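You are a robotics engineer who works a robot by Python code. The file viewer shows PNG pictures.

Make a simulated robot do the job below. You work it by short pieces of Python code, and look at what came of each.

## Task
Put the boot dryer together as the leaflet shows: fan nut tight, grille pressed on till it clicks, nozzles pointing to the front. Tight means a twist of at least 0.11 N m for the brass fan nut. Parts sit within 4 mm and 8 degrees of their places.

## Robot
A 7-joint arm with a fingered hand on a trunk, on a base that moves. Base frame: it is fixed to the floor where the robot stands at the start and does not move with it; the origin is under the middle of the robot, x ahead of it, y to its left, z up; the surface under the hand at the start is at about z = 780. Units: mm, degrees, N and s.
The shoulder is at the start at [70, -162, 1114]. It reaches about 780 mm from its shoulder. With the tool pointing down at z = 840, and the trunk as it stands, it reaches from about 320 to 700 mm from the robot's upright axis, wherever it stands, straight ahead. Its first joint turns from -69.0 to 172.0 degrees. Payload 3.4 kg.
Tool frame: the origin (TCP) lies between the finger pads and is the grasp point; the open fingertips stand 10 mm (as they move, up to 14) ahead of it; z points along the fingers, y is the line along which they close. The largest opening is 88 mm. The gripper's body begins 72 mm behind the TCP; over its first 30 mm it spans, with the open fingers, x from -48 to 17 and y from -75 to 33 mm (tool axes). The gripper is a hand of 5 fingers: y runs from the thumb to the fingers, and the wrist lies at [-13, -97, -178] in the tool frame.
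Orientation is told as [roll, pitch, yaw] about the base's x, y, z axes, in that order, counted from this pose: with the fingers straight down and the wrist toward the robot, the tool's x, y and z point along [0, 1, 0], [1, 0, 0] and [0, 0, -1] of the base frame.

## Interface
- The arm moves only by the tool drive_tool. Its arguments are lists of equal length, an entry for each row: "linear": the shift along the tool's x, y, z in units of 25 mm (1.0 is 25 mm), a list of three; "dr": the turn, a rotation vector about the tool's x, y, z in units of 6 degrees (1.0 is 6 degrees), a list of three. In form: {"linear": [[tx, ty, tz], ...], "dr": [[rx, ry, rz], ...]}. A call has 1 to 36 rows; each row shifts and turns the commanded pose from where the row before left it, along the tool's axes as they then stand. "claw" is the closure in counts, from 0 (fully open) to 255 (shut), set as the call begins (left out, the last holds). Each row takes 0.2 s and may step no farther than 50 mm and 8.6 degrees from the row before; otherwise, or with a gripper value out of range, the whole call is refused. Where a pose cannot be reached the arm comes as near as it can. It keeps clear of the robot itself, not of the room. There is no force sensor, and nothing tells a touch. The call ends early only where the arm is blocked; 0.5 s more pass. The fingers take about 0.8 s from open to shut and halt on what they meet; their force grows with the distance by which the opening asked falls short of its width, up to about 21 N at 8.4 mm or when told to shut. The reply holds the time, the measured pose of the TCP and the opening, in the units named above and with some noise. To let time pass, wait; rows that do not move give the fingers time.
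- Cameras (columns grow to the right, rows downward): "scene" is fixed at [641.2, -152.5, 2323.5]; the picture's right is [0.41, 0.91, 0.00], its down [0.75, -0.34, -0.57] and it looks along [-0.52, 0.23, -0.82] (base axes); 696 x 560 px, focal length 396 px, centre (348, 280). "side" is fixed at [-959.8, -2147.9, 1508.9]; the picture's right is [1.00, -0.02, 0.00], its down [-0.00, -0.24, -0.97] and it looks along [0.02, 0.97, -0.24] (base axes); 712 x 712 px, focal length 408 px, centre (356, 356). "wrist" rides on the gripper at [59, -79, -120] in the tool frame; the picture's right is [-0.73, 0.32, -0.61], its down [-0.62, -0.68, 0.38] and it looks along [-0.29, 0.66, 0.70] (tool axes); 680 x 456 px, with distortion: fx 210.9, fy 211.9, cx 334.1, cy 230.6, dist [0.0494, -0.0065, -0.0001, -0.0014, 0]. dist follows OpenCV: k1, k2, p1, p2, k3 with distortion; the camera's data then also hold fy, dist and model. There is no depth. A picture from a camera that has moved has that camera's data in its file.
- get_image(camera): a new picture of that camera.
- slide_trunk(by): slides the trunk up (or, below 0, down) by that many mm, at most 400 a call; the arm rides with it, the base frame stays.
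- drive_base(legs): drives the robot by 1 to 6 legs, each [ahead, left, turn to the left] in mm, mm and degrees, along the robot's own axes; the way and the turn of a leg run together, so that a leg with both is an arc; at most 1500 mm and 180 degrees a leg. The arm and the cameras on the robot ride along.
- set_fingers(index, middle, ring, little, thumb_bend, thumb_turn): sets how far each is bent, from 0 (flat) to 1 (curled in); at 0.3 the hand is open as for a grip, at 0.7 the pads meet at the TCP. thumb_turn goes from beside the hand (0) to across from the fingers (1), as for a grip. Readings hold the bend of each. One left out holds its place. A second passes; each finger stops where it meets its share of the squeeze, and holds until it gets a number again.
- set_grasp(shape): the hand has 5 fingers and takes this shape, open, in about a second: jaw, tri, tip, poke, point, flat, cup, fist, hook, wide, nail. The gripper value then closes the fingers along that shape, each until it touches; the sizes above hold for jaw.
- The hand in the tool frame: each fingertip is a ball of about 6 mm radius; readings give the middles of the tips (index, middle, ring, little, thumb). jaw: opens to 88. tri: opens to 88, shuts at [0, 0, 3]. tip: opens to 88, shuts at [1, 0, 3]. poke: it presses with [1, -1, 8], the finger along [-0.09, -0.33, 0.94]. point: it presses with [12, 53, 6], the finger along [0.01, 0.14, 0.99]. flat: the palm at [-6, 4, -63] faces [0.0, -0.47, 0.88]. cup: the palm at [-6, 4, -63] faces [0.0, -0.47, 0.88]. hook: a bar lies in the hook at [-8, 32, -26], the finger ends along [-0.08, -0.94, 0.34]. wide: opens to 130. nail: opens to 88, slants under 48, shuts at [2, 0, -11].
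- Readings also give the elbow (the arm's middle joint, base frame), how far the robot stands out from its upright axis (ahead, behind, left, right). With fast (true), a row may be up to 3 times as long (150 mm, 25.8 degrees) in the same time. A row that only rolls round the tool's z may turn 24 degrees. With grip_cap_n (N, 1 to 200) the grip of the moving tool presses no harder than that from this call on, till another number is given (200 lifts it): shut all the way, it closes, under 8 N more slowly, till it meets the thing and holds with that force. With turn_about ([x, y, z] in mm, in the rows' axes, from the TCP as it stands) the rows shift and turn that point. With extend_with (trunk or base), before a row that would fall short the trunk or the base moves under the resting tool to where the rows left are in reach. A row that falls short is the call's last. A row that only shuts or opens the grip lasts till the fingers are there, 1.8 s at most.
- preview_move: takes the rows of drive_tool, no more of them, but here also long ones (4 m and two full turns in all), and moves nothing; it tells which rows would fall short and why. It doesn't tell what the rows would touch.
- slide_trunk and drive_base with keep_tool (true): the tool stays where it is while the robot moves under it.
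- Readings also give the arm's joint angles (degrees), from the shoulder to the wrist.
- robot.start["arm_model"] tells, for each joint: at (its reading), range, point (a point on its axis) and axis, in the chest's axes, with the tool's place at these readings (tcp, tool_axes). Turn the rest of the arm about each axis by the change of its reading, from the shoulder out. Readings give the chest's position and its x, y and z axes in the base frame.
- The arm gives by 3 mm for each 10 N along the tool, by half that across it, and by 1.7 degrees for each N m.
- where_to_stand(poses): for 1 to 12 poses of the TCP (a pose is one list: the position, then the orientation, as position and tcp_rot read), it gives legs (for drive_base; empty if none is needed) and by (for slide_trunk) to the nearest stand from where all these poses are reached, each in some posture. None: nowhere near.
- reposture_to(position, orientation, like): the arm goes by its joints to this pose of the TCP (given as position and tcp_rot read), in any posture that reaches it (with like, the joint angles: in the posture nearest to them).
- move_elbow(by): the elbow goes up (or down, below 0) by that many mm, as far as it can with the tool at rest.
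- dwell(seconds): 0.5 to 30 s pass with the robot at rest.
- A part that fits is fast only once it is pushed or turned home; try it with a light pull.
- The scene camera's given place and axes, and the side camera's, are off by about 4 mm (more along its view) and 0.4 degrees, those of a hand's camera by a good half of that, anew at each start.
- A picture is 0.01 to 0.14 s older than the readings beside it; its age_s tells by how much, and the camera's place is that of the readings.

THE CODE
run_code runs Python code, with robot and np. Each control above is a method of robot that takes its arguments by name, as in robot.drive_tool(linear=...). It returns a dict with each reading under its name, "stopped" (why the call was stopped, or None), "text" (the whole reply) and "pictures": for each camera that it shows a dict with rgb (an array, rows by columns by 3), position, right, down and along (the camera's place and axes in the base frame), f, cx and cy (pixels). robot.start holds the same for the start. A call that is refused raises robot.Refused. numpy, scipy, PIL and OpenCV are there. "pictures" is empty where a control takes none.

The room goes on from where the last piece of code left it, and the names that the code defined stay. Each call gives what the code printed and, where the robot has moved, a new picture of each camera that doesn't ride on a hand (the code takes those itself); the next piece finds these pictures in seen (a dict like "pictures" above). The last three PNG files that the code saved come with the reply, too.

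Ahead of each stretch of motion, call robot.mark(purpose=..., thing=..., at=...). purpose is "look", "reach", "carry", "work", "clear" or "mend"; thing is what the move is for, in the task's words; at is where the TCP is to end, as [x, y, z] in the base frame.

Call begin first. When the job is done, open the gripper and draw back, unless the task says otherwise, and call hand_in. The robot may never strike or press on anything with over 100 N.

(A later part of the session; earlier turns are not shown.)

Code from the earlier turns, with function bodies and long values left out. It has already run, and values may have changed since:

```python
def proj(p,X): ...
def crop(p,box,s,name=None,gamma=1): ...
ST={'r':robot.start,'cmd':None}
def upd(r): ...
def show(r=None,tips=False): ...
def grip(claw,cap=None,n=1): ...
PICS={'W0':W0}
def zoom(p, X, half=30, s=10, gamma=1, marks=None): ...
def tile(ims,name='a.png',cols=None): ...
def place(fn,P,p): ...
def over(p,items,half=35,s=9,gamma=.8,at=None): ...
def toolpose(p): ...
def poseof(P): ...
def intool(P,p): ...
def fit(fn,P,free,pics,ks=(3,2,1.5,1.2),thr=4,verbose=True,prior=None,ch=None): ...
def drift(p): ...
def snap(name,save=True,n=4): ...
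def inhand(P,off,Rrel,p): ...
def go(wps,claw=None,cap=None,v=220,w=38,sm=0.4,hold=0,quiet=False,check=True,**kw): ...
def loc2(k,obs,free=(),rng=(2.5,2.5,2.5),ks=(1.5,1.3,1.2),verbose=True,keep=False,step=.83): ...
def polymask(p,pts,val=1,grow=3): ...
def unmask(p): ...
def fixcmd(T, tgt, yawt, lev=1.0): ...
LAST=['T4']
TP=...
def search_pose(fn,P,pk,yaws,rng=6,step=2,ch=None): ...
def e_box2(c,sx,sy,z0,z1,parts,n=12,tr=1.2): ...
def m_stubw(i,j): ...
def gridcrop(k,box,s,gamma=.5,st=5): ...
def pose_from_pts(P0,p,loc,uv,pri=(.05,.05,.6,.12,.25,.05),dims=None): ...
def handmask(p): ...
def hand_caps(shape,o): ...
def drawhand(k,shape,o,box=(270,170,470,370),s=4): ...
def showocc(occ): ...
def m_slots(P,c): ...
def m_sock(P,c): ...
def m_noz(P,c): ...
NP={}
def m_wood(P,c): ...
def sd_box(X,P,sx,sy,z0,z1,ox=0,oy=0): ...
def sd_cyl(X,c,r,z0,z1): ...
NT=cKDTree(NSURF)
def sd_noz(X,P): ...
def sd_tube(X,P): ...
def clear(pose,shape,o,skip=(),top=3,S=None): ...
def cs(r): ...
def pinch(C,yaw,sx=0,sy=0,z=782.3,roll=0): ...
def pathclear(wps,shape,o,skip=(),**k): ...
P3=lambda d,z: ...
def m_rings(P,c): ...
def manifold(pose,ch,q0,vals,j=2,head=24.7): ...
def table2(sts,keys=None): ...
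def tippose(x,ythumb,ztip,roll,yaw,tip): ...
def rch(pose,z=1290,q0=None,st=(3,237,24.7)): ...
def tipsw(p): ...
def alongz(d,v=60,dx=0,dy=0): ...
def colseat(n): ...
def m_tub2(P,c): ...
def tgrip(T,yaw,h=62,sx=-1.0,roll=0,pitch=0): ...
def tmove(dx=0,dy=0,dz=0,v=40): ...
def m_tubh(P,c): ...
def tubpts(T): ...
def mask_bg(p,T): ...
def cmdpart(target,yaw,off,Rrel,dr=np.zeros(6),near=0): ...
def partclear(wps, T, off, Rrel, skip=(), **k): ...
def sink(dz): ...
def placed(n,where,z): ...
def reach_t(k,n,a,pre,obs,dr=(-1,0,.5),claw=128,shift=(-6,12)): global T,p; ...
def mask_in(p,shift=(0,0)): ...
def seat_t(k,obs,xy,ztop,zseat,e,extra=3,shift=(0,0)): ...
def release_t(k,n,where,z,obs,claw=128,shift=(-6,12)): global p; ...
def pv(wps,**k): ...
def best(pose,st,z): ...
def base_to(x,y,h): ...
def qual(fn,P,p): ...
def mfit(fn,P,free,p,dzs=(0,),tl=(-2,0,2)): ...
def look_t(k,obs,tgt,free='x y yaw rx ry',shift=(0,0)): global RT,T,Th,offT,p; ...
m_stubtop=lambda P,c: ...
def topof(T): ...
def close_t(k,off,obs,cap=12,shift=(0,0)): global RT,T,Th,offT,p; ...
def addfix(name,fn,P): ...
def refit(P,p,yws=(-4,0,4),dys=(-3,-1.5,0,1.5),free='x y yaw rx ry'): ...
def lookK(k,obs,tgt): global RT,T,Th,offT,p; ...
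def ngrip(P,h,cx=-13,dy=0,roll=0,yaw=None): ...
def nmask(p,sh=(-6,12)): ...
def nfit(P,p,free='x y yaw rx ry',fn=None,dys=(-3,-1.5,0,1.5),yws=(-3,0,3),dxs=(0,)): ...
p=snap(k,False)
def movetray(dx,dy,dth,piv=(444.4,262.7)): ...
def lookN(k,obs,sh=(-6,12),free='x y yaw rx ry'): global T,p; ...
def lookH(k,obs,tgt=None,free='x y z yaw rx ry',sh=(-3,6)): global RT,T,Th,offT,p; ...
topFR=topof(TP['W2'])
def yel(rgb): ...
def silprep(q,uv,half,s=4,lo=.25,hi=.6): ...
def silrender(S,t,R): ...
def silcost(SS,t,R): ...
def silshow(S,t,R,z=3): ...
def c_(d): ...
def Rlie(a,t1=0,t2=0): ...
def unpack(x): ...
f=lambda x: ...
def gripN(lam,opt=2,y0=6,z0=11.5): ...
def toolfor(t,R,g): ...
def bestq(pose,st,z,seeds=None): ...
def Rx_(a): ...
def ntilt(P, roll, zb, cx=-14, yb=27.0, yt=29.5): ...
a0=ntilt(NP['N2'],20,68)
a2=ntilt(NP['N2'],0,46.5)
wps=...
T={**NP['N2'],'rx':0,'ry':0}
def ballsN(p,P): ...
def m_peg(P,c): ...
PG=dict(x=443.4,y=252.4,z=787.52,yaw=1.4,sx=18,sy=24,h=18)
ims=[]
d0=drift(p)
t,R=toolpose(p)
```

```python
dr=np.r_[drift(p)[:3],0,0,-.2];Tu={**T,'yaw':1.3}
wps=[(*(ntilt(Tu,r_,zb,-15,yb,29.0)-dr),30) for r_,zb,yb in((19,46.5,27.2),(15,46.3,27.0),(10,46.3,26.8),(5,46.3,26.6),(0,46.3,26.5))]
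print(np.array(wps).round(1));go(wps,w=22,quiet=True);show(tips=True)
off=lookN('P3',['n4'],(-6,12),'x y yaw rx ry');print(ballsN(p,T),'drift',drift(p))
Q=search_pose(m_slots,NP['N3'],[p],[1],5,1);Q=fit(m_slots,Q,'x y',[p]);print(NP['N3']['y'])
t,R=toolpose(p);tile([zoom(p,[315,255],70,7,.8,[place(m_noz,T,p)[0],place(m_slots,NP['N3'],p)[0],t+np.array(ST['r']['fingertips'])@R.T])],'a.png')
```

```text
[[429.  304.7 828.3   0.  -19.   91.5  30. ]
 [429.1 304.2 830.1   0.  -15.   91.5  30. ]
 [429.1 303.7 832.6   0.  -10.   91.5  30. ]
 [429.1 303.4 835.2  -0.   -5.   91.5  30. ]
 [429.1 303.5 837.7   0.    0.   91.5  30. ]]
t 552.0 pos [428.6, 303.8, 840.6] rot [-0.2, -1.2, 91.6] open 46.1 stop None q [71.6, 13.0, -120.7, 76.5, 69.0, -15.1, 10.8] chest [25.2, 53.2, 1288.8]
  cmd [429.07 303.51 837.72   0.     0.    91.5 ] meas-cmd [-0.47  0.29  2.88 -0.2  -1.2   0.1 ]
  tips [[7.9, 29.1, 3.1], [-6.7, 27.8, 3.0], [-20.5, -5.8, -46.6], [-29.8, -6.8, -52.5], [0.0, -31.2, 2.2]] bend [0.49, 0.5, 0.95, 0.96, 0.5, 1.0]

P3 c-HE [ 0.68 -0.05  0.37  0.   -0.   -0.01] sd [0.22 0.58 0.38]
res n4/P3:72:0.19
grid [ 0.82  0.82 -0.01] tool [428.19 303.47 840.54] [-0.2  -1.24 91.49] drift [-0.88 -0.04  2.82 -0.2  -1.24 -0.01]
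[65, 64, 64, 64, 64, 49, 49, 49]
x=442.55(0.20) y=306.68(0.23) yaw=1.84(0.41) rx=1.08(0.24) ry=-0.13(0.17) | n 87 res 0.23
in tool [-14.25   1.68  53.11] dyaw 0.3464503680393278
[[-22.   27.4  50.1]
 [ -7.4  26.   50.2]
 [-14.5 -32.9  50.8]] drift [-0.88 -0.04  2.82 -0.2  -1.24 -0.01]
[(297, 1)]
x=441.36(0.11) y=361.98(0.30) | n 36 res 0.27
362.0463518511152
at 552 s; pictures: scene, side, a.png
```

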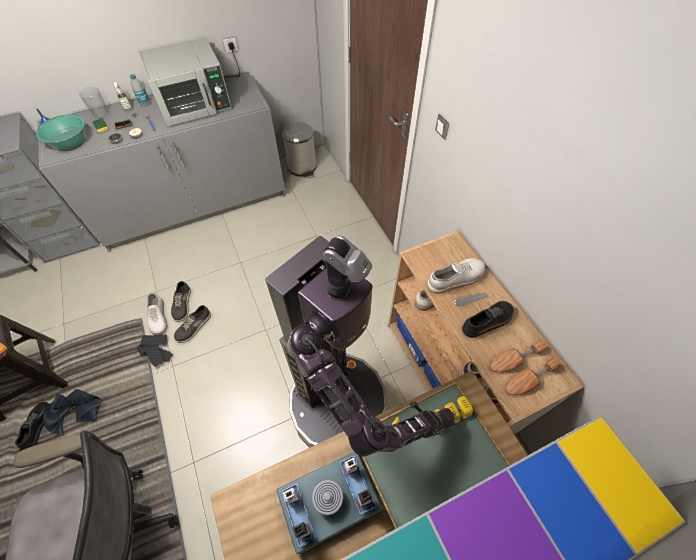

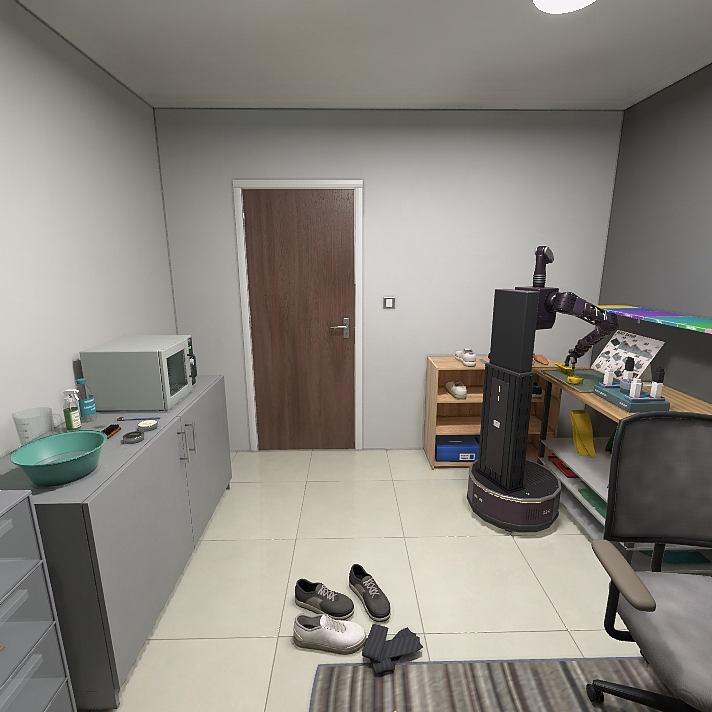

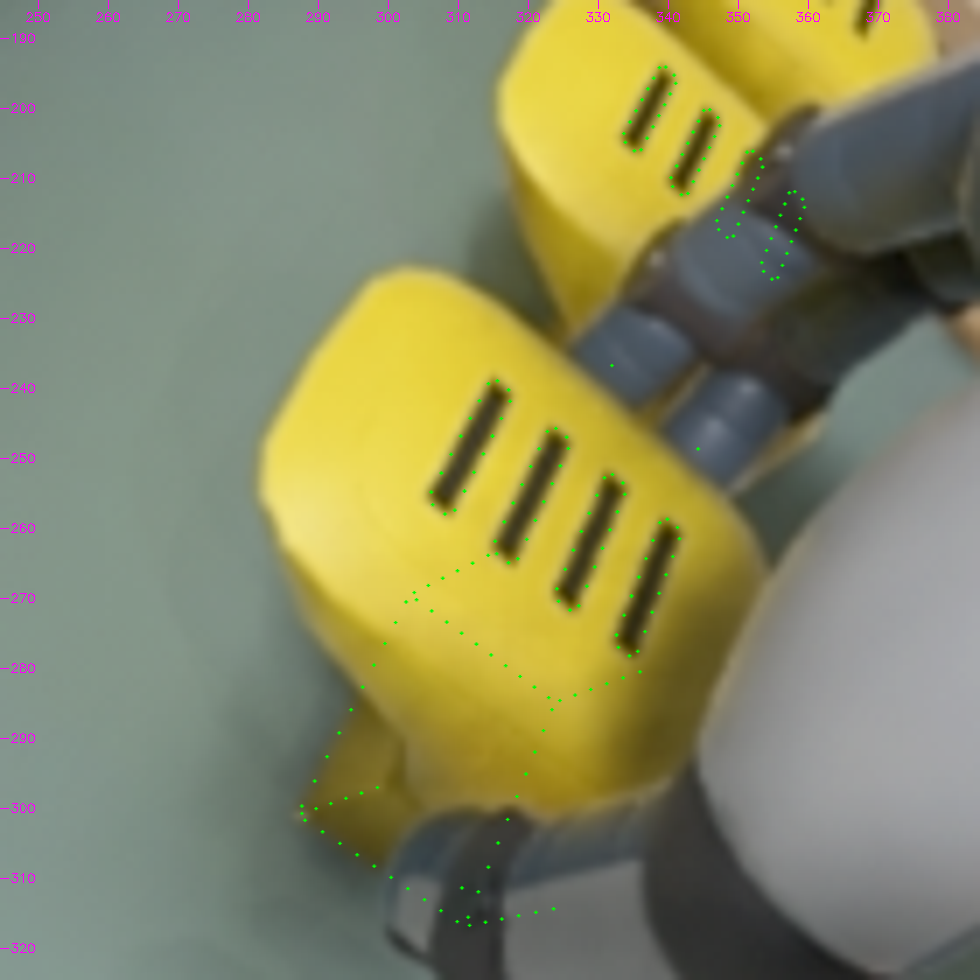

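```python
Tu={**NP['N2'],'x':442.6,'y':306.6,'yaw':1.4};dr=np.r_[-1.0,0,-.3,0,0,-.1]
wps=[(*(ntilt(Tu,r_,zb,-14.5,yb,29.0)-dr),25) for r_,zb,yb in((6,48,26.8),(12,47,27.0),(18,45.5,27.1),(19,44,27.0),(18,45,24.5),(13,45.3,23.9),(9,45.5,23.6))]
robot.mark(purpose='reach',thing='nozzle',at=[float(v) for v in wps[-1][:3]])
go(wps,w=22,quiet=True);show(tips=True)
T={**Tu,'rx':3,'ry':0}
k='P4';p=snap(k,False);nmask(p);loc2(k,['n3','n4']);T=nfit(T,p,dys=(-1.5,0,1.5));print(ballsN(p,T),'drift',drift(p))
t,R=toolpose(p);tile([zoom(p,[315,255],70,7,.8,[place(m_noz,T,p)[0],place(m_slots,NP['N3'],p)[0],t+np.array(ST['r']['fingertips'])@R.T])],'a.png')
```

```text
t 554.6 pos [429.1, 301.8, 833.3] rot [-0.3, -9.9, 91.6] open 47.5 stop None q [65.3, 17.9, -115.3, 76.7, 61.6, -7.6, 9.6] chest [26.1, 54.6, 1289.3]
  cmd [429.24 300.7  831.94   0.    -9.    91.5 ] meas-cmd [-0.14  1.1   1.36 -0.3  -0.9   0.1 ]
  tips [[7.9, 29.1, 3.1], [-6.7, 30.7, 2.8], [-20.5, -5.8, -46.6], [-29.8, -6.8, -52.5], [0.0, -31.2, 2.2]] bend [0.49, 0.48, 0.95, 0.96, 0.5, 1.0]

P4 c-HE [ 0.22 -0.3   0.45  0.   -0.    0.  ] sd [0.19 0.53 0.4 ]
res n3/P4:37:0.24 n4/P4:72:0.15
grid [-0.01 -0.01  0.82] tool [428.37 301.59 833.63] [-0.32 -9.97 91.47] drift [-0.87  0.88  1.68 -0.32 -0.97 -0.03]
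[55, 55, 54, 54, 54, 51, 50, 43]
x=443.09(0.08) y=307.68(0.12) yaw=1.75(0.24) rx=2.60(0.12) ry=0.15(0.07) | n 69 res 0.11
[[-22.7  25.8  46.9]
 [ -8.1  27.2  47.5]
 [-15.1 -34.2  40.1]] drift [-0.87  0.88  1.68 -0.32 -0.97 -0.03]
at 555 s; pictures: scene, side, a.png
```

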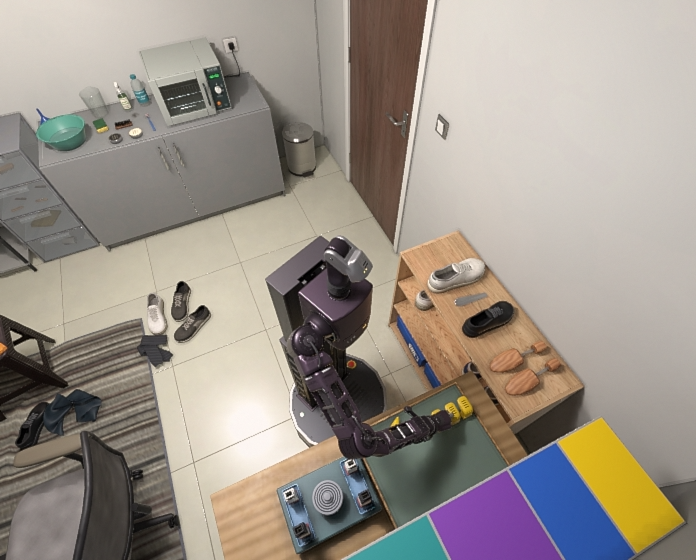

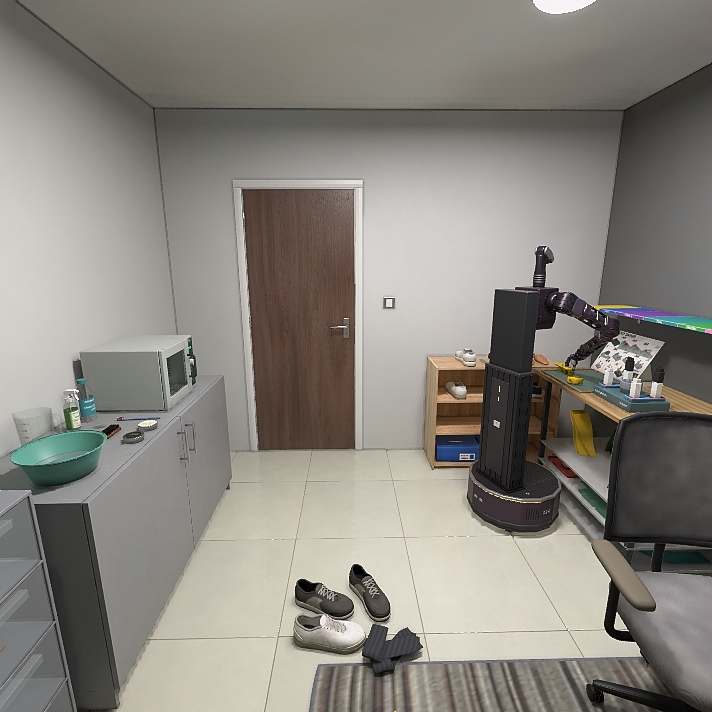

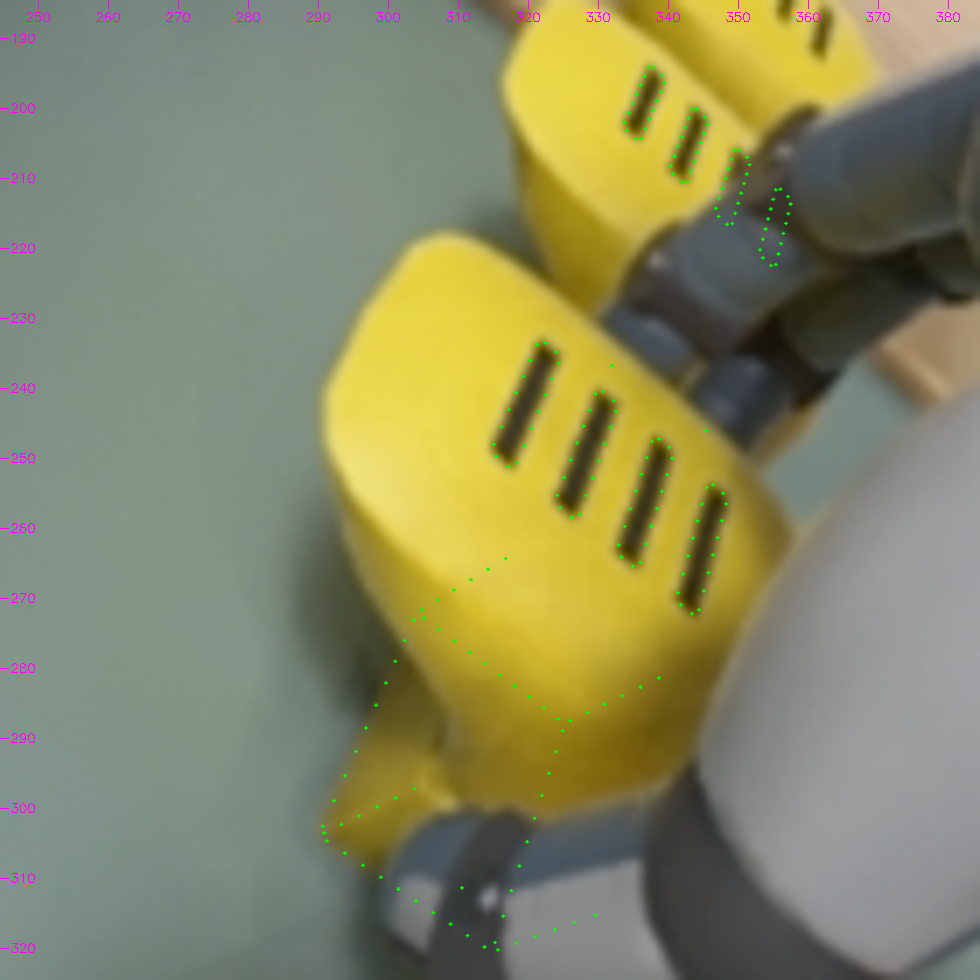

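```python
r=upd(robot.set_fingers(thumb_bend=0.56));show(tips=True)
grip(255,cap=10,n=2)
k='P5';p=snap(k,False);nmask(p,(-3,6));loc2(k,['n3','n4']);T=nfit(T,p,dys=(-3,-1.5,0,1.5));print(ballsN(p,T),'drift',drift(p))
Th=dict(T);offT,RT=intool(T,p);print(offT)
t,R=toolpose(p);tile([zoom(p,[315,255],70,7,.8,[place(m_noz,T,p)[0],place(m_slots,NP['N3'],p)[0],t+np.array(ST['r']['fingertips'])@R.T])],'a.png')
```

```text
t 555.5 pos [429.3, 302.0, 833.5] rot [-0.3, -10.0, 91.6] open 37.7 stop None q [65.3, 17.9, -115.3, 76.7, 61.6, -7.6, 9.6] chest [26.1, 54.7, 1289.3]
  cmd [429.24 300.7  831.94   0.    -9.    91.5 ] meas-cmd [ 0.06  1.3   1.56 -0.3  -1.    0.1 ]
  tips [[7.9, 29.1, 3.1], [-6.8, 30.2, 3.3], [-20.5, -5.8, -46.6], [-29.8, -6.8, -52.5], [0.9, -23.6, 1.6]] bend [0.49, 0.48, 0.95, 0.96, 0.54, 1.0]
t 556.5 pos [429.3, 302.2, 830.6] rot [-0.1, -9.3, 91.5] open 37.1 stop None q [65.5, 17.6, -115.9, 76.4, 62.1, -7.7, 9.6] chest [27.0, 54.6, 1290.1]
  cmd [429.24 300.7  831.94   0.    -9.    91.5 ] meas-cmd [ 0.06  1.5  -1.34 -0.1  -0.3   0.  ]
  tips [[7.0, 26.3, 2.8], [-7.0, 27.0, 2.3], [-21.2, -5.6, -49.4], [-30.5, -7.1, -54.3], [0.5, -21.3, 1.4]] bend [0.51, 0.51, 0.97, 0.98, 0.56, 1.0]

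P5 c-HE [ 0.9  -0.29  0.5  -0.01 -0.01  0.01] sd [0.2  0.57 0.39]
res n3/P5:32:0.42 n4/P5:72:0.18
grid [ 0.82  2.48 -0.01] tool [428.   302.04 830.53] [-0.09 -9.41 91.39] drift [-1.24  1.34 -1.41 -0.09 -0.41 -0.11]
[46, 46, 46, 46, 46, 46, 46, 45]
x=442.80(0.08) y=308.04(0.10) yaw=1.47(0.23) rx=2.97(0.14) ry=-0.03(0.07) | n 59 res 0.12
[[-21.8  23.1  43.4]
 [ -7.8  23.7  44. ]
 [-15.4 -24.4  39.5]] drift [-1.24  1.34 -1.41 -0.09 -0.41 -0.11]
[-14.87  -1.48  43.38]
at 556 s; pictures: scene, side, a.png
```

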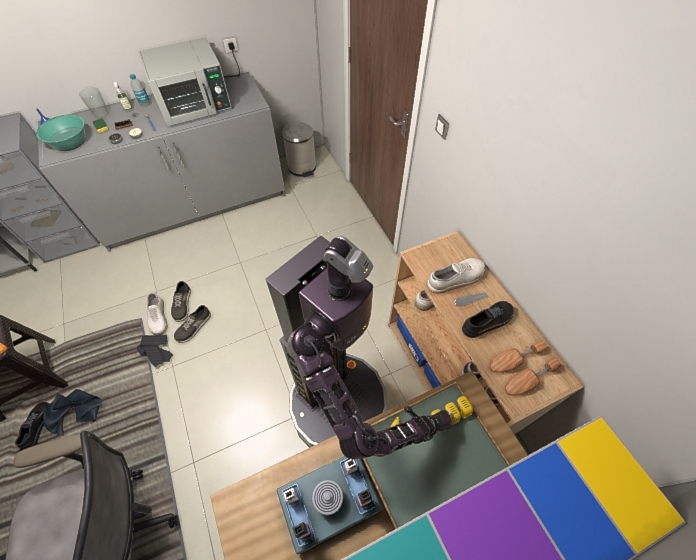

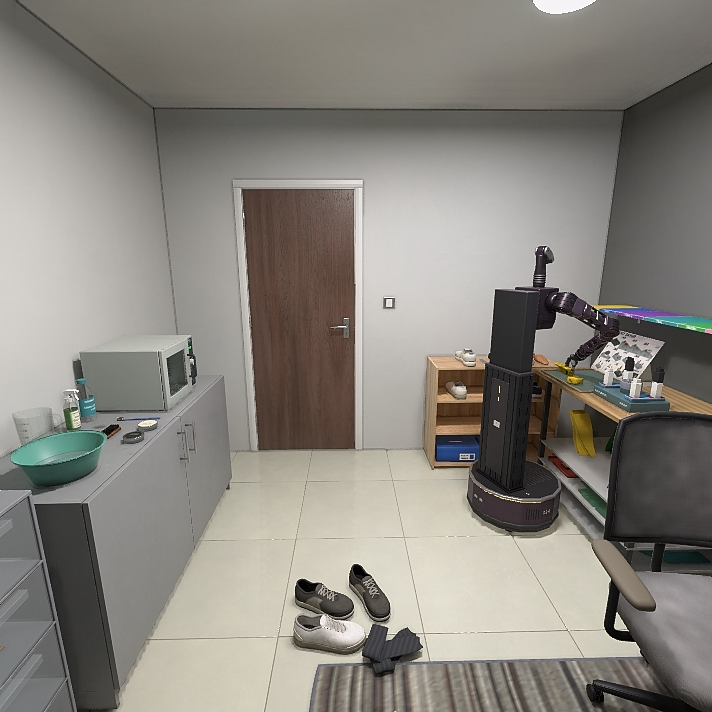

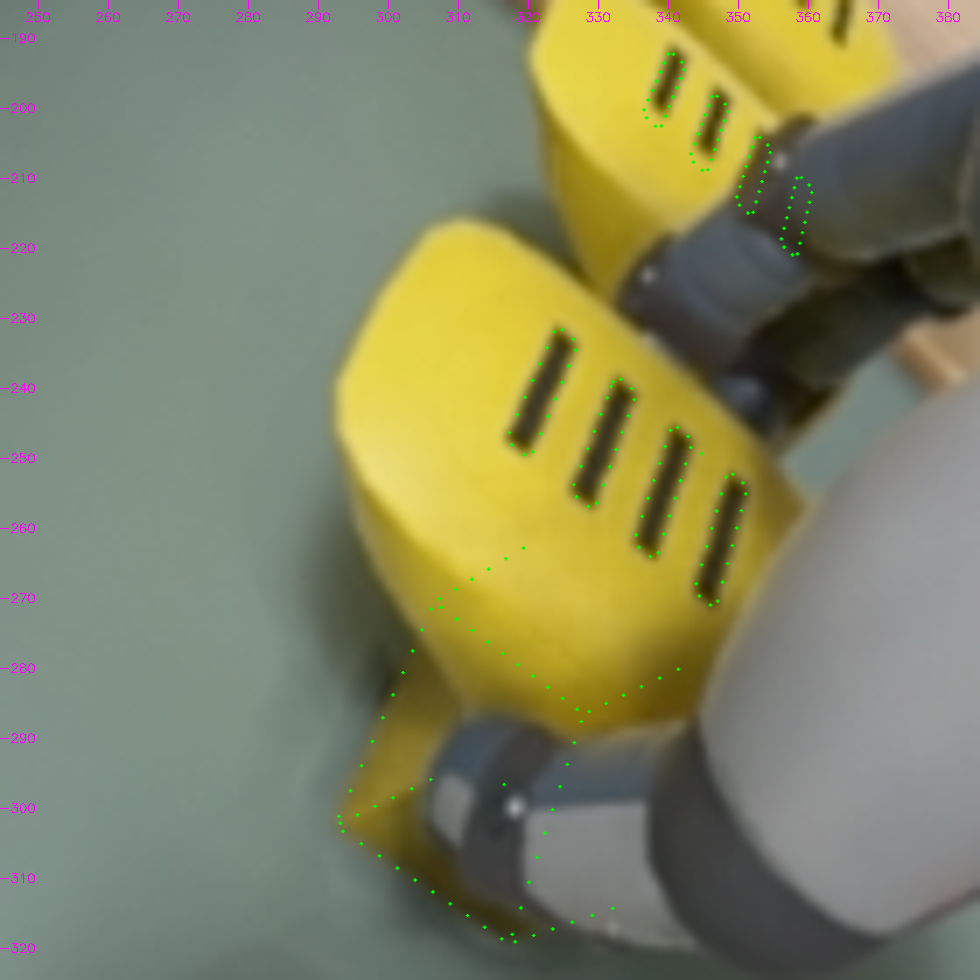

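```python
robot.mark(purpose='carry',thing='nozzle',at=[425.0,-272.0,968.0])
sink(-32);show(tips=True)
lookH('P6',['n3','n4']);print(ballsN(p,T))
t,R=toolpose(p);tile([zoom(p,[315,255],70,7,.8,[place(m_noz,T,p)[0],place(m_slots,NP['N3'],p)[0],t+np.array(ST['r']['fingertips'])@R.T])],'a.png')
h=cmdpart([*topFR[:2],topFR[2]+7],0,offT,RT,np.array([-1.2,.4,-.6,0,0,0]),near=90);print(h)
c=ST['cmd'].copy()
wps=[(*(c+[0,-3,25,0,0,0]),70),(427,260,945,0,-8,91,150),(420,120,1005,0,-7,90,170),(418,-60,1015,0,-7,90,170),(*(h+[-3,50,22,0,0,0]),170),(*(h+[0,0,12,0,0,0]),110),(*h,45)]
print(pv(wps));Tn={**T,'hull':NT.data[::9]}
partclear(wps,Tn,offT,RT,skip=('N2',));pathclear(wps,'tri',36,skip=('N2',))
```

```text
t 557.6 pos [428.7, 301.8, 861.9] rot [0.0, -9.2, 91.5] open 36.0 stop None q [65.7, 17.2, -116.7, 76.0, 62.4, -7.2, 9.9] chest [26.7, 54.7, 1321.6]
  cmd [429.24 300.7  863.94   0.    -9.    91.5 ] meas-cmd [-0.54  1.1  -2.04  0.   -0.2   0.  ]
t 557.6 pos [428.7, 301.8, 861.9] rot [0.0, -9.2, 91.5] open 36.0 stop None q [65.7, 17.2, -116.7, 76.0, 62.4, -7.2, 9.9] chest [26.7, 54.7, 1321.6]
  cmd [429.24 300.7  863.94   0.    -9.    91.5 ] meas-cmd [-0.54  1.1  -2.04  0.   -0.2   0.  ]
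  tips [[8.1, 25.8, 3.0], [-8.5, 26.6, 3.0], [-20.7, -4.7, -53.8], [-30.3, -5.7, -58.5], [-0.3, -20.9, 1.5]] bend [0.52, 0.52, 1.0, 1.0, 0.55, 1.0]

P6 c-HE [ 0.34 -0.86  1.08  0.01 -0.    0.  ] sd [0.19 0.51 0.45]
res n3/P6:27:0.19 n4/P6:72:0.13
grid [-0.01  0.82  1.65] tool [428.16 301.26 861.24] [-0.01 -9.25 91.44] drift [-1.08  0.56 -2.7  -0.01 -0.25 -0.06]
[46, 45, 45, 45, 45, 45, 39, 34]
x=441.00(0.21) y=306.83(0.26) z=817.68(0.42) yaw=1.96(0.38) rx=3.63(0.24) ry=2.49(0.11) | n 60 res 0.16
off [-12.98  -1.83  43.83] chg [ 1.9  -0.36  0.46]
[[-22.7  23.7  42.4]
 [ -6.1  24.4  43.2]
 [-14.5 -23.   39.7]]
[ 426.29 -272.43  991.92   -2.41   -5.56   89.86]
every row is in reach
  part: W2 8.6 @[ 426. -272.  992.] | N3 20.5 @[429. 300. 867.] | W1 29.1 @[ 418.  -34. 1013.] | grille 69.3 @[ 422. -174. 1014.]
  N3 22.9 hand@[ 6. 24.  3.] pose [429. 301. 865.   0.  -9.  91.]
  W2 41.6 hand@[  0. -24.   2.] pose [ 426. -272.  992.   -2.   -6.   90.]
  W1 60.6 hand@[  0. -24.   2.] pose [ 418.  -18. 1013.    0.   -7.   90.]
  N1 131.0 hand@[  0. -24.   2.] pose [426. 235. 955.   0.  -8.  91.]
at 558 s; pictures: scene, side, a.png
```

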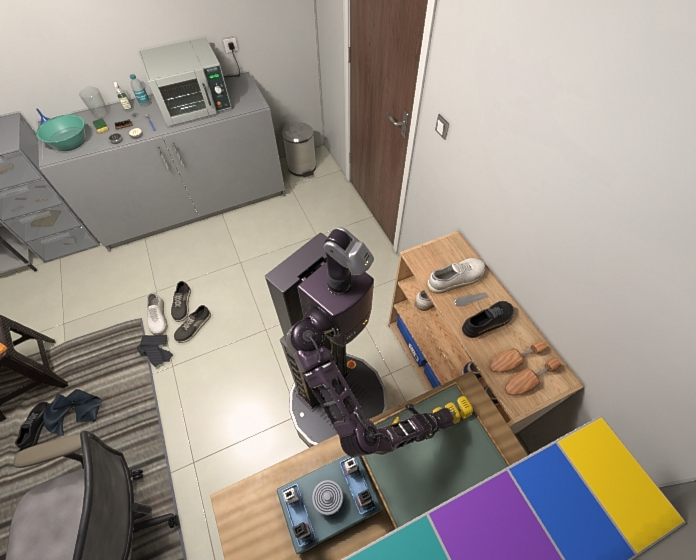

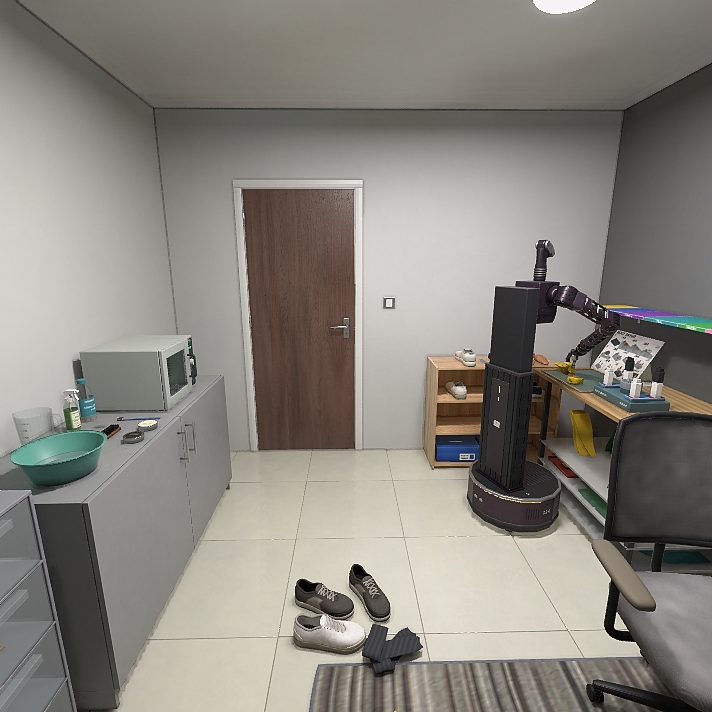

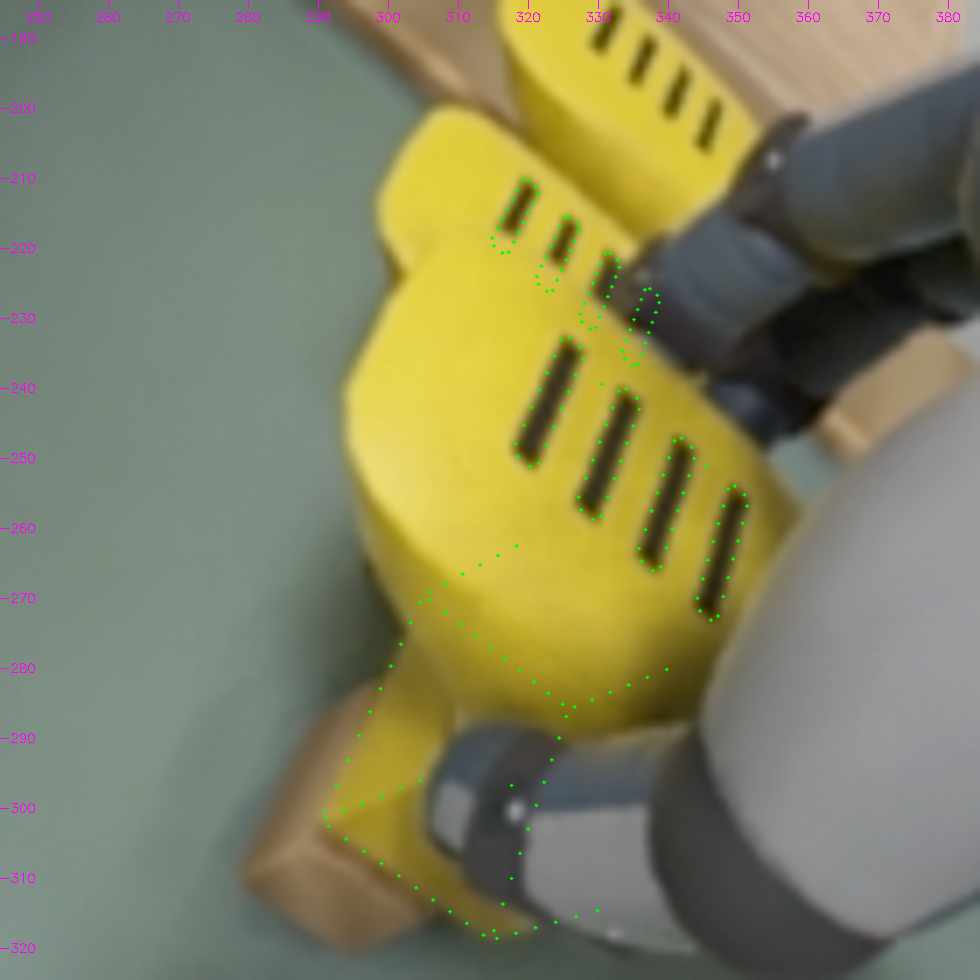

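```python
upd(robot.dwell(seconds=1.0));show(tips=True)
lookH('P7',['n3','n4']);print(ballsN(p,T))
```

```text
t 558.6 pos [428.8, 301.8, 862.2] rot [0.0, -9.2, 91.5] open 36.3 stop None q [65.8, 17.2, -116.7, 76.0, 62.4, -7.2, 9.9] chest [26.5, 54.6, 1321.6]
  cmd [429.24 300.7  863.94   0.    -9.    91.5 ] meas-cmd [-0.44  1.1  -1.74  0.   -0.2   0.  ]
  tips [[8.1, 25.8, 3.0], [-8.5, 26.6, 3.0], [-21.5, -4.4, -55.2], [-31.1, -5.3, -59.7], [-0.3, -20.9, 1.5]] bend [0.52, 0.52, 1.0, 1.0, 0.55, 1.0]

P7 c-HE [ 0.29 -0.8   1.03  0.01 -0.    0.  ] sd [0.19 0.51 0.45]
res n3/P7:27:0.28 n4/P7:72:0.12
grid [-0.01 -0.01  1.65] tool [428.28 301.28 861.63] [-0.01 -9.27 91.43] drift [-0.96  0.58 -2.31 -0.01 -0.27 -0.07]
[48, 48, 48, 48, 48, 48, 48, 48]
x=441.76(0.22) y=307.03(0.27) z=818.33(0.44) yaw=2.08(0.39) rx=3.85(0.25) ry=1.65(0.11) | n 63 res 0.18
off [-13.61  -1.63  43.62] chg [-0.63  0.21 -0.22]
[[-22.7  23.7  42.4]
 [ -6.1  24.4  42.9]
 [-14.6 -23.   39.7]]
at 559 s; pictures: scene, side
```

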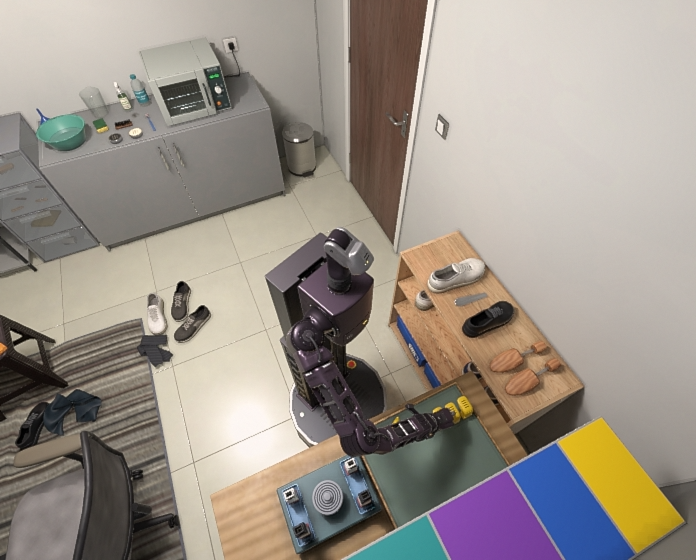

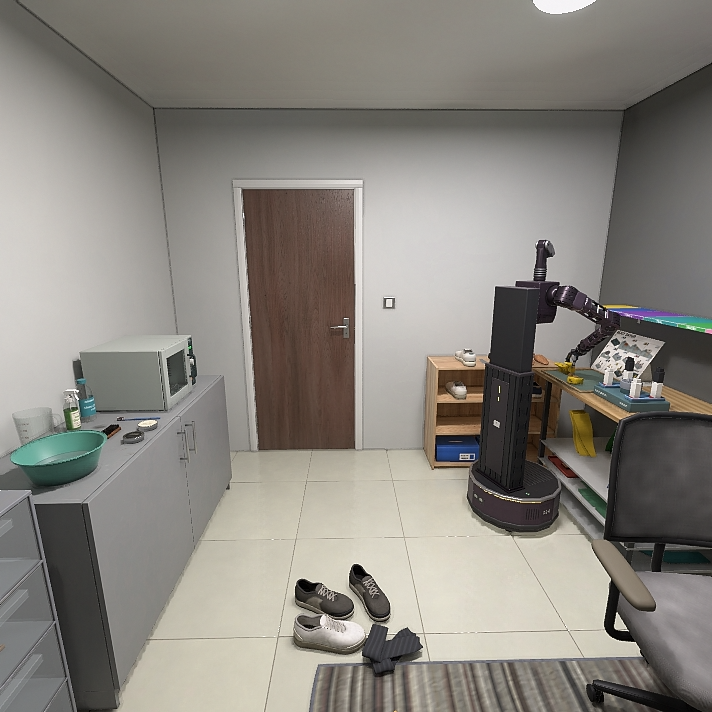

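```python
h=cmdpart([*topFR[:2],topFR[2]+8],0,offT,RT,np.array([-1.2,.4,-.9,0,0,0]),near=90);print(h)
c=ST['cmd'].copy()
wps=[(*(c+[0,-3,25,0,0,0]),70),(427,260,945,0,-8,91,140),(420,120,1005,0,-7,90,160),(418,-60,1015,-1,-6,90,170),(*(h+[-3,50,22,0,0,0]),170),(*(h+[0,0,12,0,0,0]),110),(*h,45)]
go(wps,quiet=True);show(tips=True)
e=lookH('P8',['grR','w2s','w1s'],topFR);print(ballsN(p,T))
crop(p,(0,0,680,456),2,'w.png',.85)
tile([over(p,[(m_noz,T),(m_tubh,TP['W2'])],75,7,.8,at=[305,280])],'a.png')
```

```text
[ 426.28 -272.43  993.19   -1.57   -5.38   89.61]
t 564.4 pos [424.7, -271.8, 989.1] rot [-1.5, -5.3, 89.8] open 36.2 stop None q [90.9, 105.8, -123.7, 88.3, 139.8, -62.1, -111.6] chest [25.5, 53.8, 1317.9]
  cmd [ 426.28 -272.43  993.19   -1.57   -5.38   89.61] meas-cmd [-1.58  0.63 -4.09  0.07  0.08  0.19]
  tips [[8.3, 24.8, 2.7], [-8.5, 26.6, 3.0], [-21.5, -4.4, -55.2], [-31.1, -5.3, -59.7], [-0.3, -20.9, 1.5]] bend [0.52, 0.52, 1.0, 1.0, 0.55, 1.0]

P8 c-HE [ 0.55  0.08  0.33  0.   -0.01  0.07] sd [0.18 0.17 0.33]
res w2s/P8:105:0.15 w1s/P8:155:0.52
grid [-0.01 -0.84  1.65] tool [ 423.7  -271.54  990.63] [-1.58 -5.31 89.62] drift [-2.58  0.89 -2.55 -0.    0.06  0.02]
[42, 42, 42, 42, 42, 42, 42, 42]
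x=438.48(0.20) y=-269.05(0.20) z=947.48(0.37) yaw=0.91(0.35) rx=-0.01(0.20) ry=0.46(0.10) | n 57 res 0.14
off [-13.57  -1.42  43.6 ] chg [ 0.04  0.2  -0.01]
ERR [-1.42  0.65  6.38] yaw 0.91 rx -0.01 ry 0.46
[[-22.8  22.9  42.4]
 [ -6.   24.3  42.8]
 [-15.3 -22.9  39.6]]
at 564 s; pictures: scene, side, w.png, a.png
```

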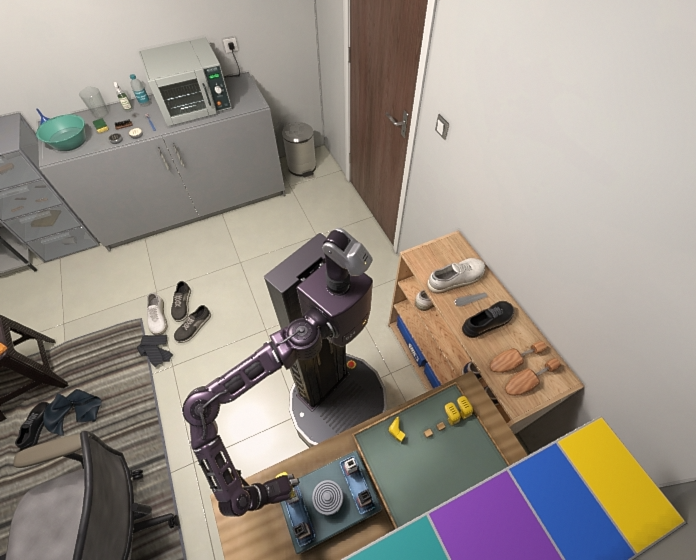

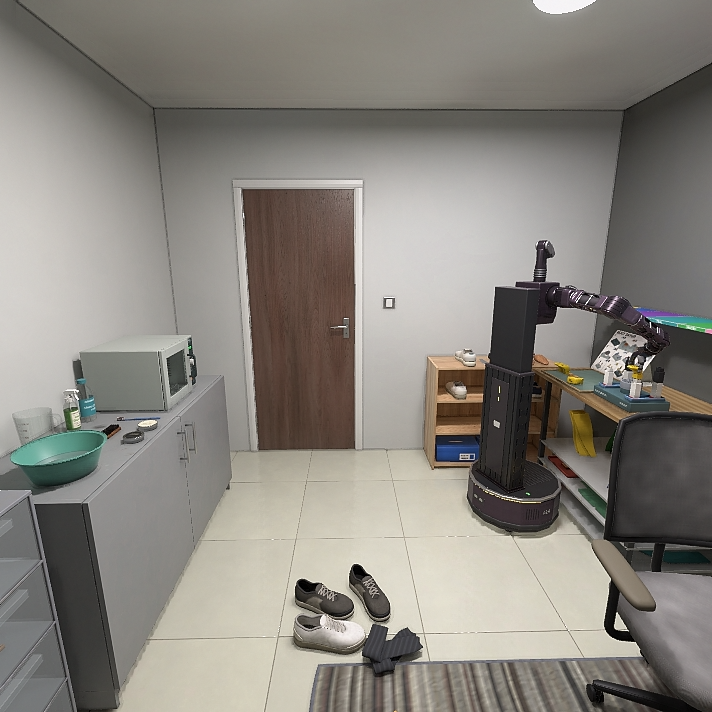

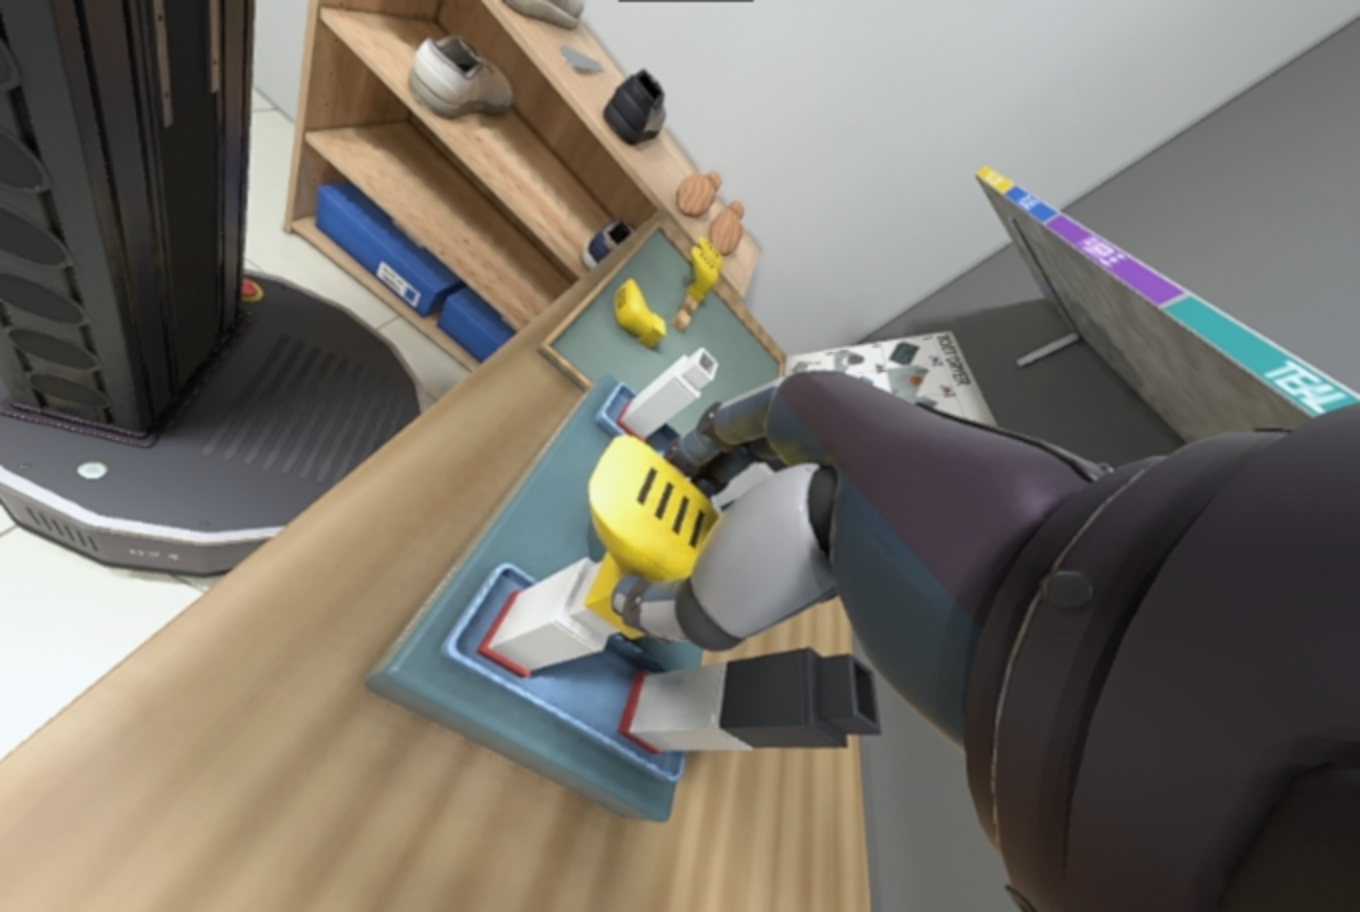

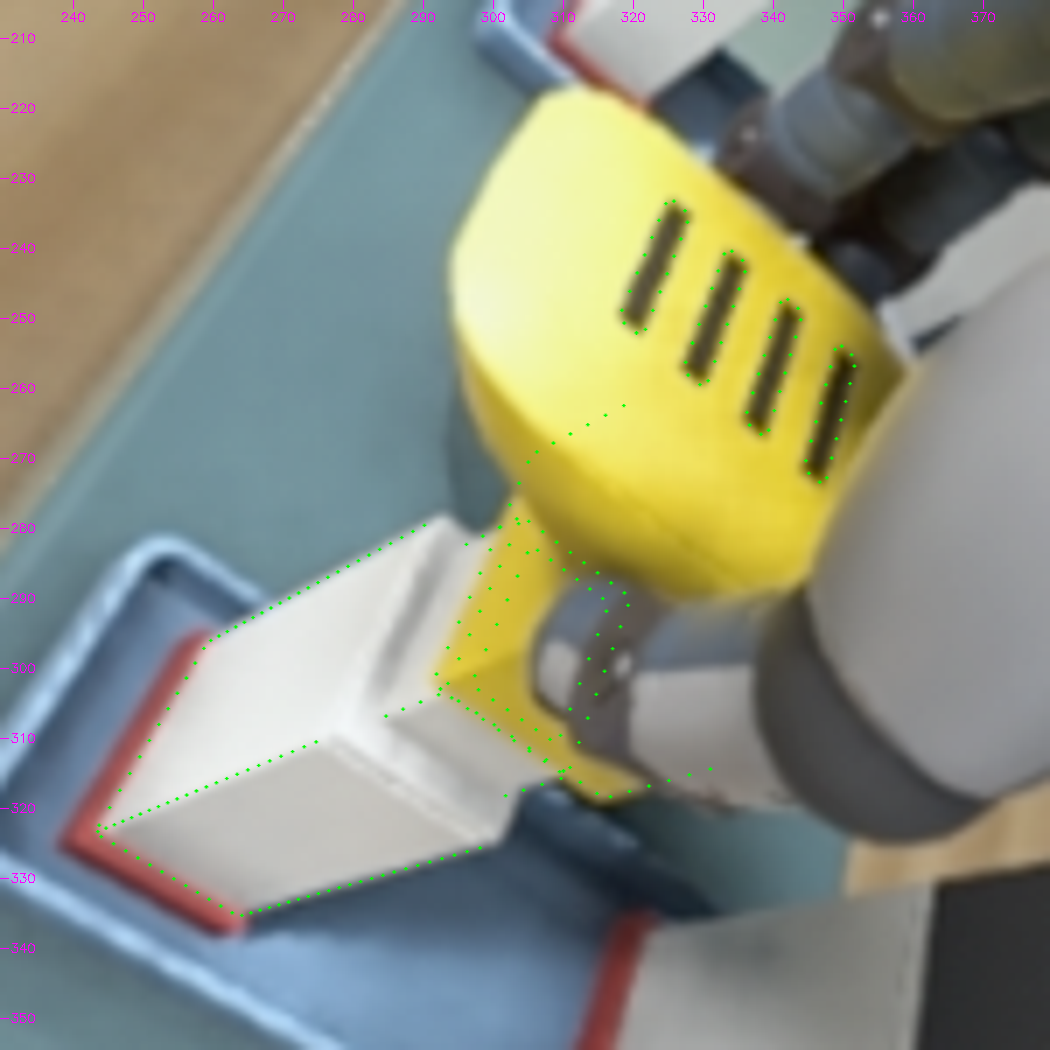

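```python
def relook(k,obs,tgt,tube,free='x y z yaw rx ry',sh=(-3,6)):
    global T,Th,offT,RT
    t,R=poseof(T);unmask(p);polymask(p,proj(p,t+NT.data[::7]@R.T),1,1);loc2(k,obs)
    Wq=fit(m_tubh,TP[tube],'x y yaw',[p],ks=(1.5,1.2))
    T=inhand(Th,offT,RT,p);nmask(p,sh);T=fit(m_noz,T,free,[p],ks=(1.5,1.2));e=poseof(T)[0]-topof(Wq);print('ERR vs seen tube',e,intool(T,p)[0]);return e
e=relook('P8',['w2s','w1s','w3s','k1s'],topFR,'W2')
q=PICS['O13'];Wq=fit(m_tubh,TP['W2'],'x y yaw rx ry',[q],ks=(1.5,1.2));print(topof(Wq))
```

```text
P8 c-HE [ 0.45 -0.11  1.23 -0.06  0.01  0.12] sd [0.16 0.12 0.17]
res w2s/P8:101:0.22 w1s/P8:155:0.52 w3s/P8:95:0.45 k1s/P8:128:0.81
grid [-0.01 -0.01  1.65] tool [ 423.82 -271.65  989.73] [-1.56 -5.38 89.57] drift [-2.46  0.78 -3.46  0.02 -0.   -0.03]
x=439.87(0.09) y=-269.88(0.09) yaw=1.20(0.20) | n 107 res 0.20
x=438.58(0.20) y=-269.12(0.20) z=946.57(0.37) yaw=0.86(0.35) rx=0.06(0.20) ry=0.48(0.10) | n 57 res 0.14
ERR vs seen tube [-1.29  0.76  5.47] [-13.56  -1.42  43.6 ]
x=439.81(0.13) y=-269.89(0.12) yaw=1.14(0.22) rx=-0.03(0.10) ry=0.13(0.11) | n 157 res 0.22
[ 440.02 -269.85  941.1 ]
at 564 s; pictures: none, as the robot has not moved
```

```python
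TP['W2'].update(x=439.9,y=-269.87,yaw=1.15);addfix('w2s',m_tubh,TP['W2']);topFR=topof(TP['W2'])
LAST[0]='P8';n=fixcmd(T,[440.0,-269.85,topFR[2]+4.5],1.0,.8);print(n-ST['cmd'])
go([(*n,15)],quiet=True);show()
OBR=['w2s','w1s','w3s','k1s']
e=lookH('P9',OBR,topFR)
```

```text
[ 1.13 -0.73 -1.07 -0.39  0.05  0.17]
t 565.2 pos [426.2, -273.0, 989.6] rot [-2.0, -5.3, 89.9] open 35.2 stop None q [91.0, 105.7, -123.9, 88.2, 139.8, -61.8, -112.0] chest [25.6, 53.8, 1317.9]
  cmd [ 427.41 -273.16  992.12   -1.96   -5.33   89.78] meas-cmd [-1.21  0.16 -2.52 -0.04  0.03  0.12]

P9 c-HE [ 1.11  0.91  1.17 -0.11  0.01  0.14] sd [0.16 0.12 0.17]
res w2s/P9:100:0.22 w1s/P9:154:0.53 w3s/P9:97:0.42 k1s/P9:128:0.81
grid [ 0.82 -0.84  1.65] tool [ 425.13 -272.5   989.24] [-2.   -5.38 89.7 ] drift [-2.29  0.66 -2.88 -0.03 -0.05 -0.08]
[50, 50, 50, 50, 49, 49, 49, 43]
x=441.58(0.18) y=-270.37(0.18) z=946.03(0.33) yaw=0.42(0.28) rx=-0.51(0.19) ry=-1.15(0.08) | n 64 res 0.14
off [-14.92  -1.84  43.77] chg [-1.36 -0.42  0.17]
ERR [ 1.68 -0.5   4.93] yaw 0.42 rx -0.51 ry -1.15
at 565 s; pictures: scene, side
```

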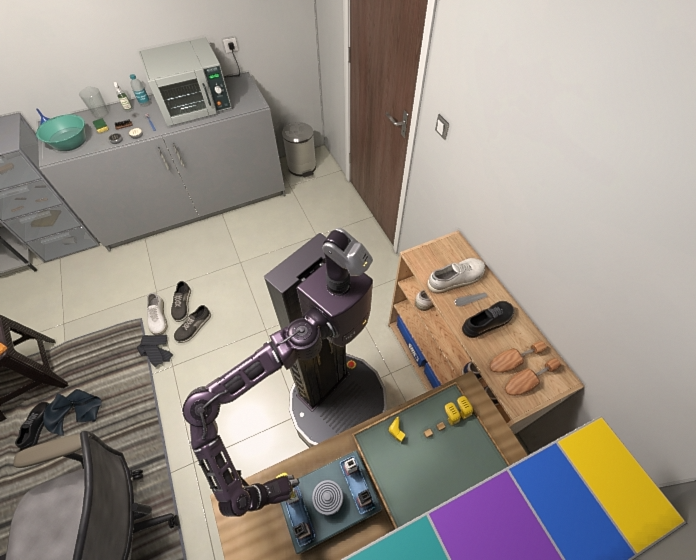

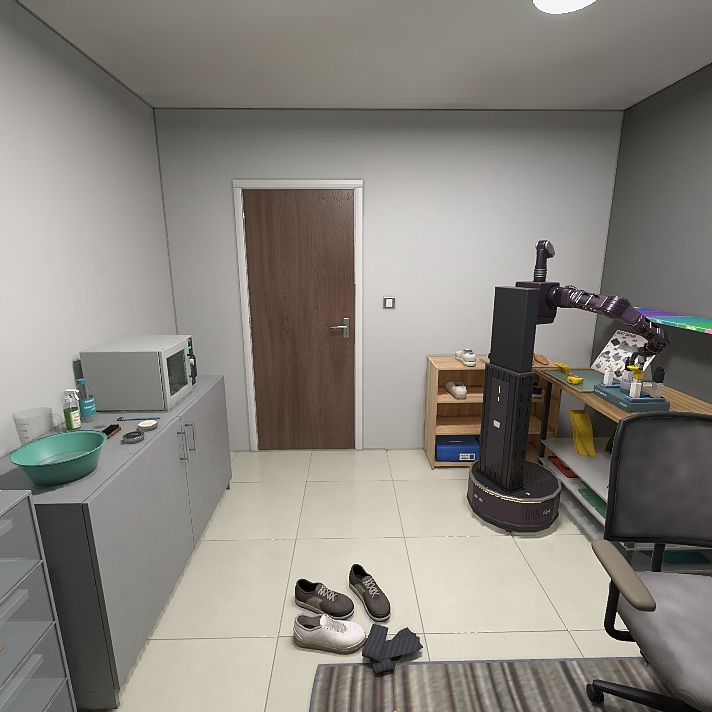

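```python
n=fixcmd(T,[440.2,-269.9,topFR[2]+3],.9,.6);print(n-ST['cmd'])
go([(*n,15)],quiet=True);show(tips=True)
e=lookH('P10',OBR,topFR)
tile([over(p,[(m_noz,T),(m_tubh,TP['W2'])],60,8,.8,at=[305,280])],'a.png')
```

```text
[-0.84  0.11 -1.75  0.7  -0.3   0.42]
t 566.1 pos [426.3, -272.6, 988.1] rot [-1.1, -5.7, 90.3] open 35.0 stop None q [91.2, 104.8, -124.7, 86.8, 141.0, -62.9, -112.8] chest [25.4, 53.8, 1317.9]
  cmd [ 426.58 -273.05  990.37   -1.27   -5.63   90.2 ] meas-cmd [-0.28  0.45 -2.27  0.17 -0.07  0.1 ]
  tips [[7.8, 24.9, 3.9], [-6.8, 25.9, 2.8], [-21.5, -4.4, -55.2], [-31.1, -5.3, -59.7], [-1.1, -21.2, 2.0]] bend [0.52, 0.52, 1.0, 1.0, 0.56, 1.0]

P10 c-HE [ 0.92 -0.37  1.1  -0.08  0.    0.12] sd [0.15 0.12 0.17]
res w2s/P10:99:0.20 w1s/P10:155:0.48 w3s/P10:90:0.54 k1s/P10:122:0.75
grid [ 0.82 -0.01  1.65] tool [ 425.19 -272.65  988.01] [-1.12 -5.89 90.04] drift [-1.39  0.41 -2.36  0.15 -0.25 -0.16]
[49, 48, 48, 48, 48, 48, 48, 46]
x=441.31(0.20) y=-270.16(0.21) z=944.73(0.38) yaw=1.45(0.35) rx=-0.24(0.23) ry=-0.62(0.09) | n 63 res 0.16
off [-15.27  -1.98  43.61] chg [-0.35 -0.14 -0.16]
ERR [ 1.41 -0.29  3.63] yaw 1.45 rx -0.24 ry -0.62
at 566 s; pictures: scene, side, a.png
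```

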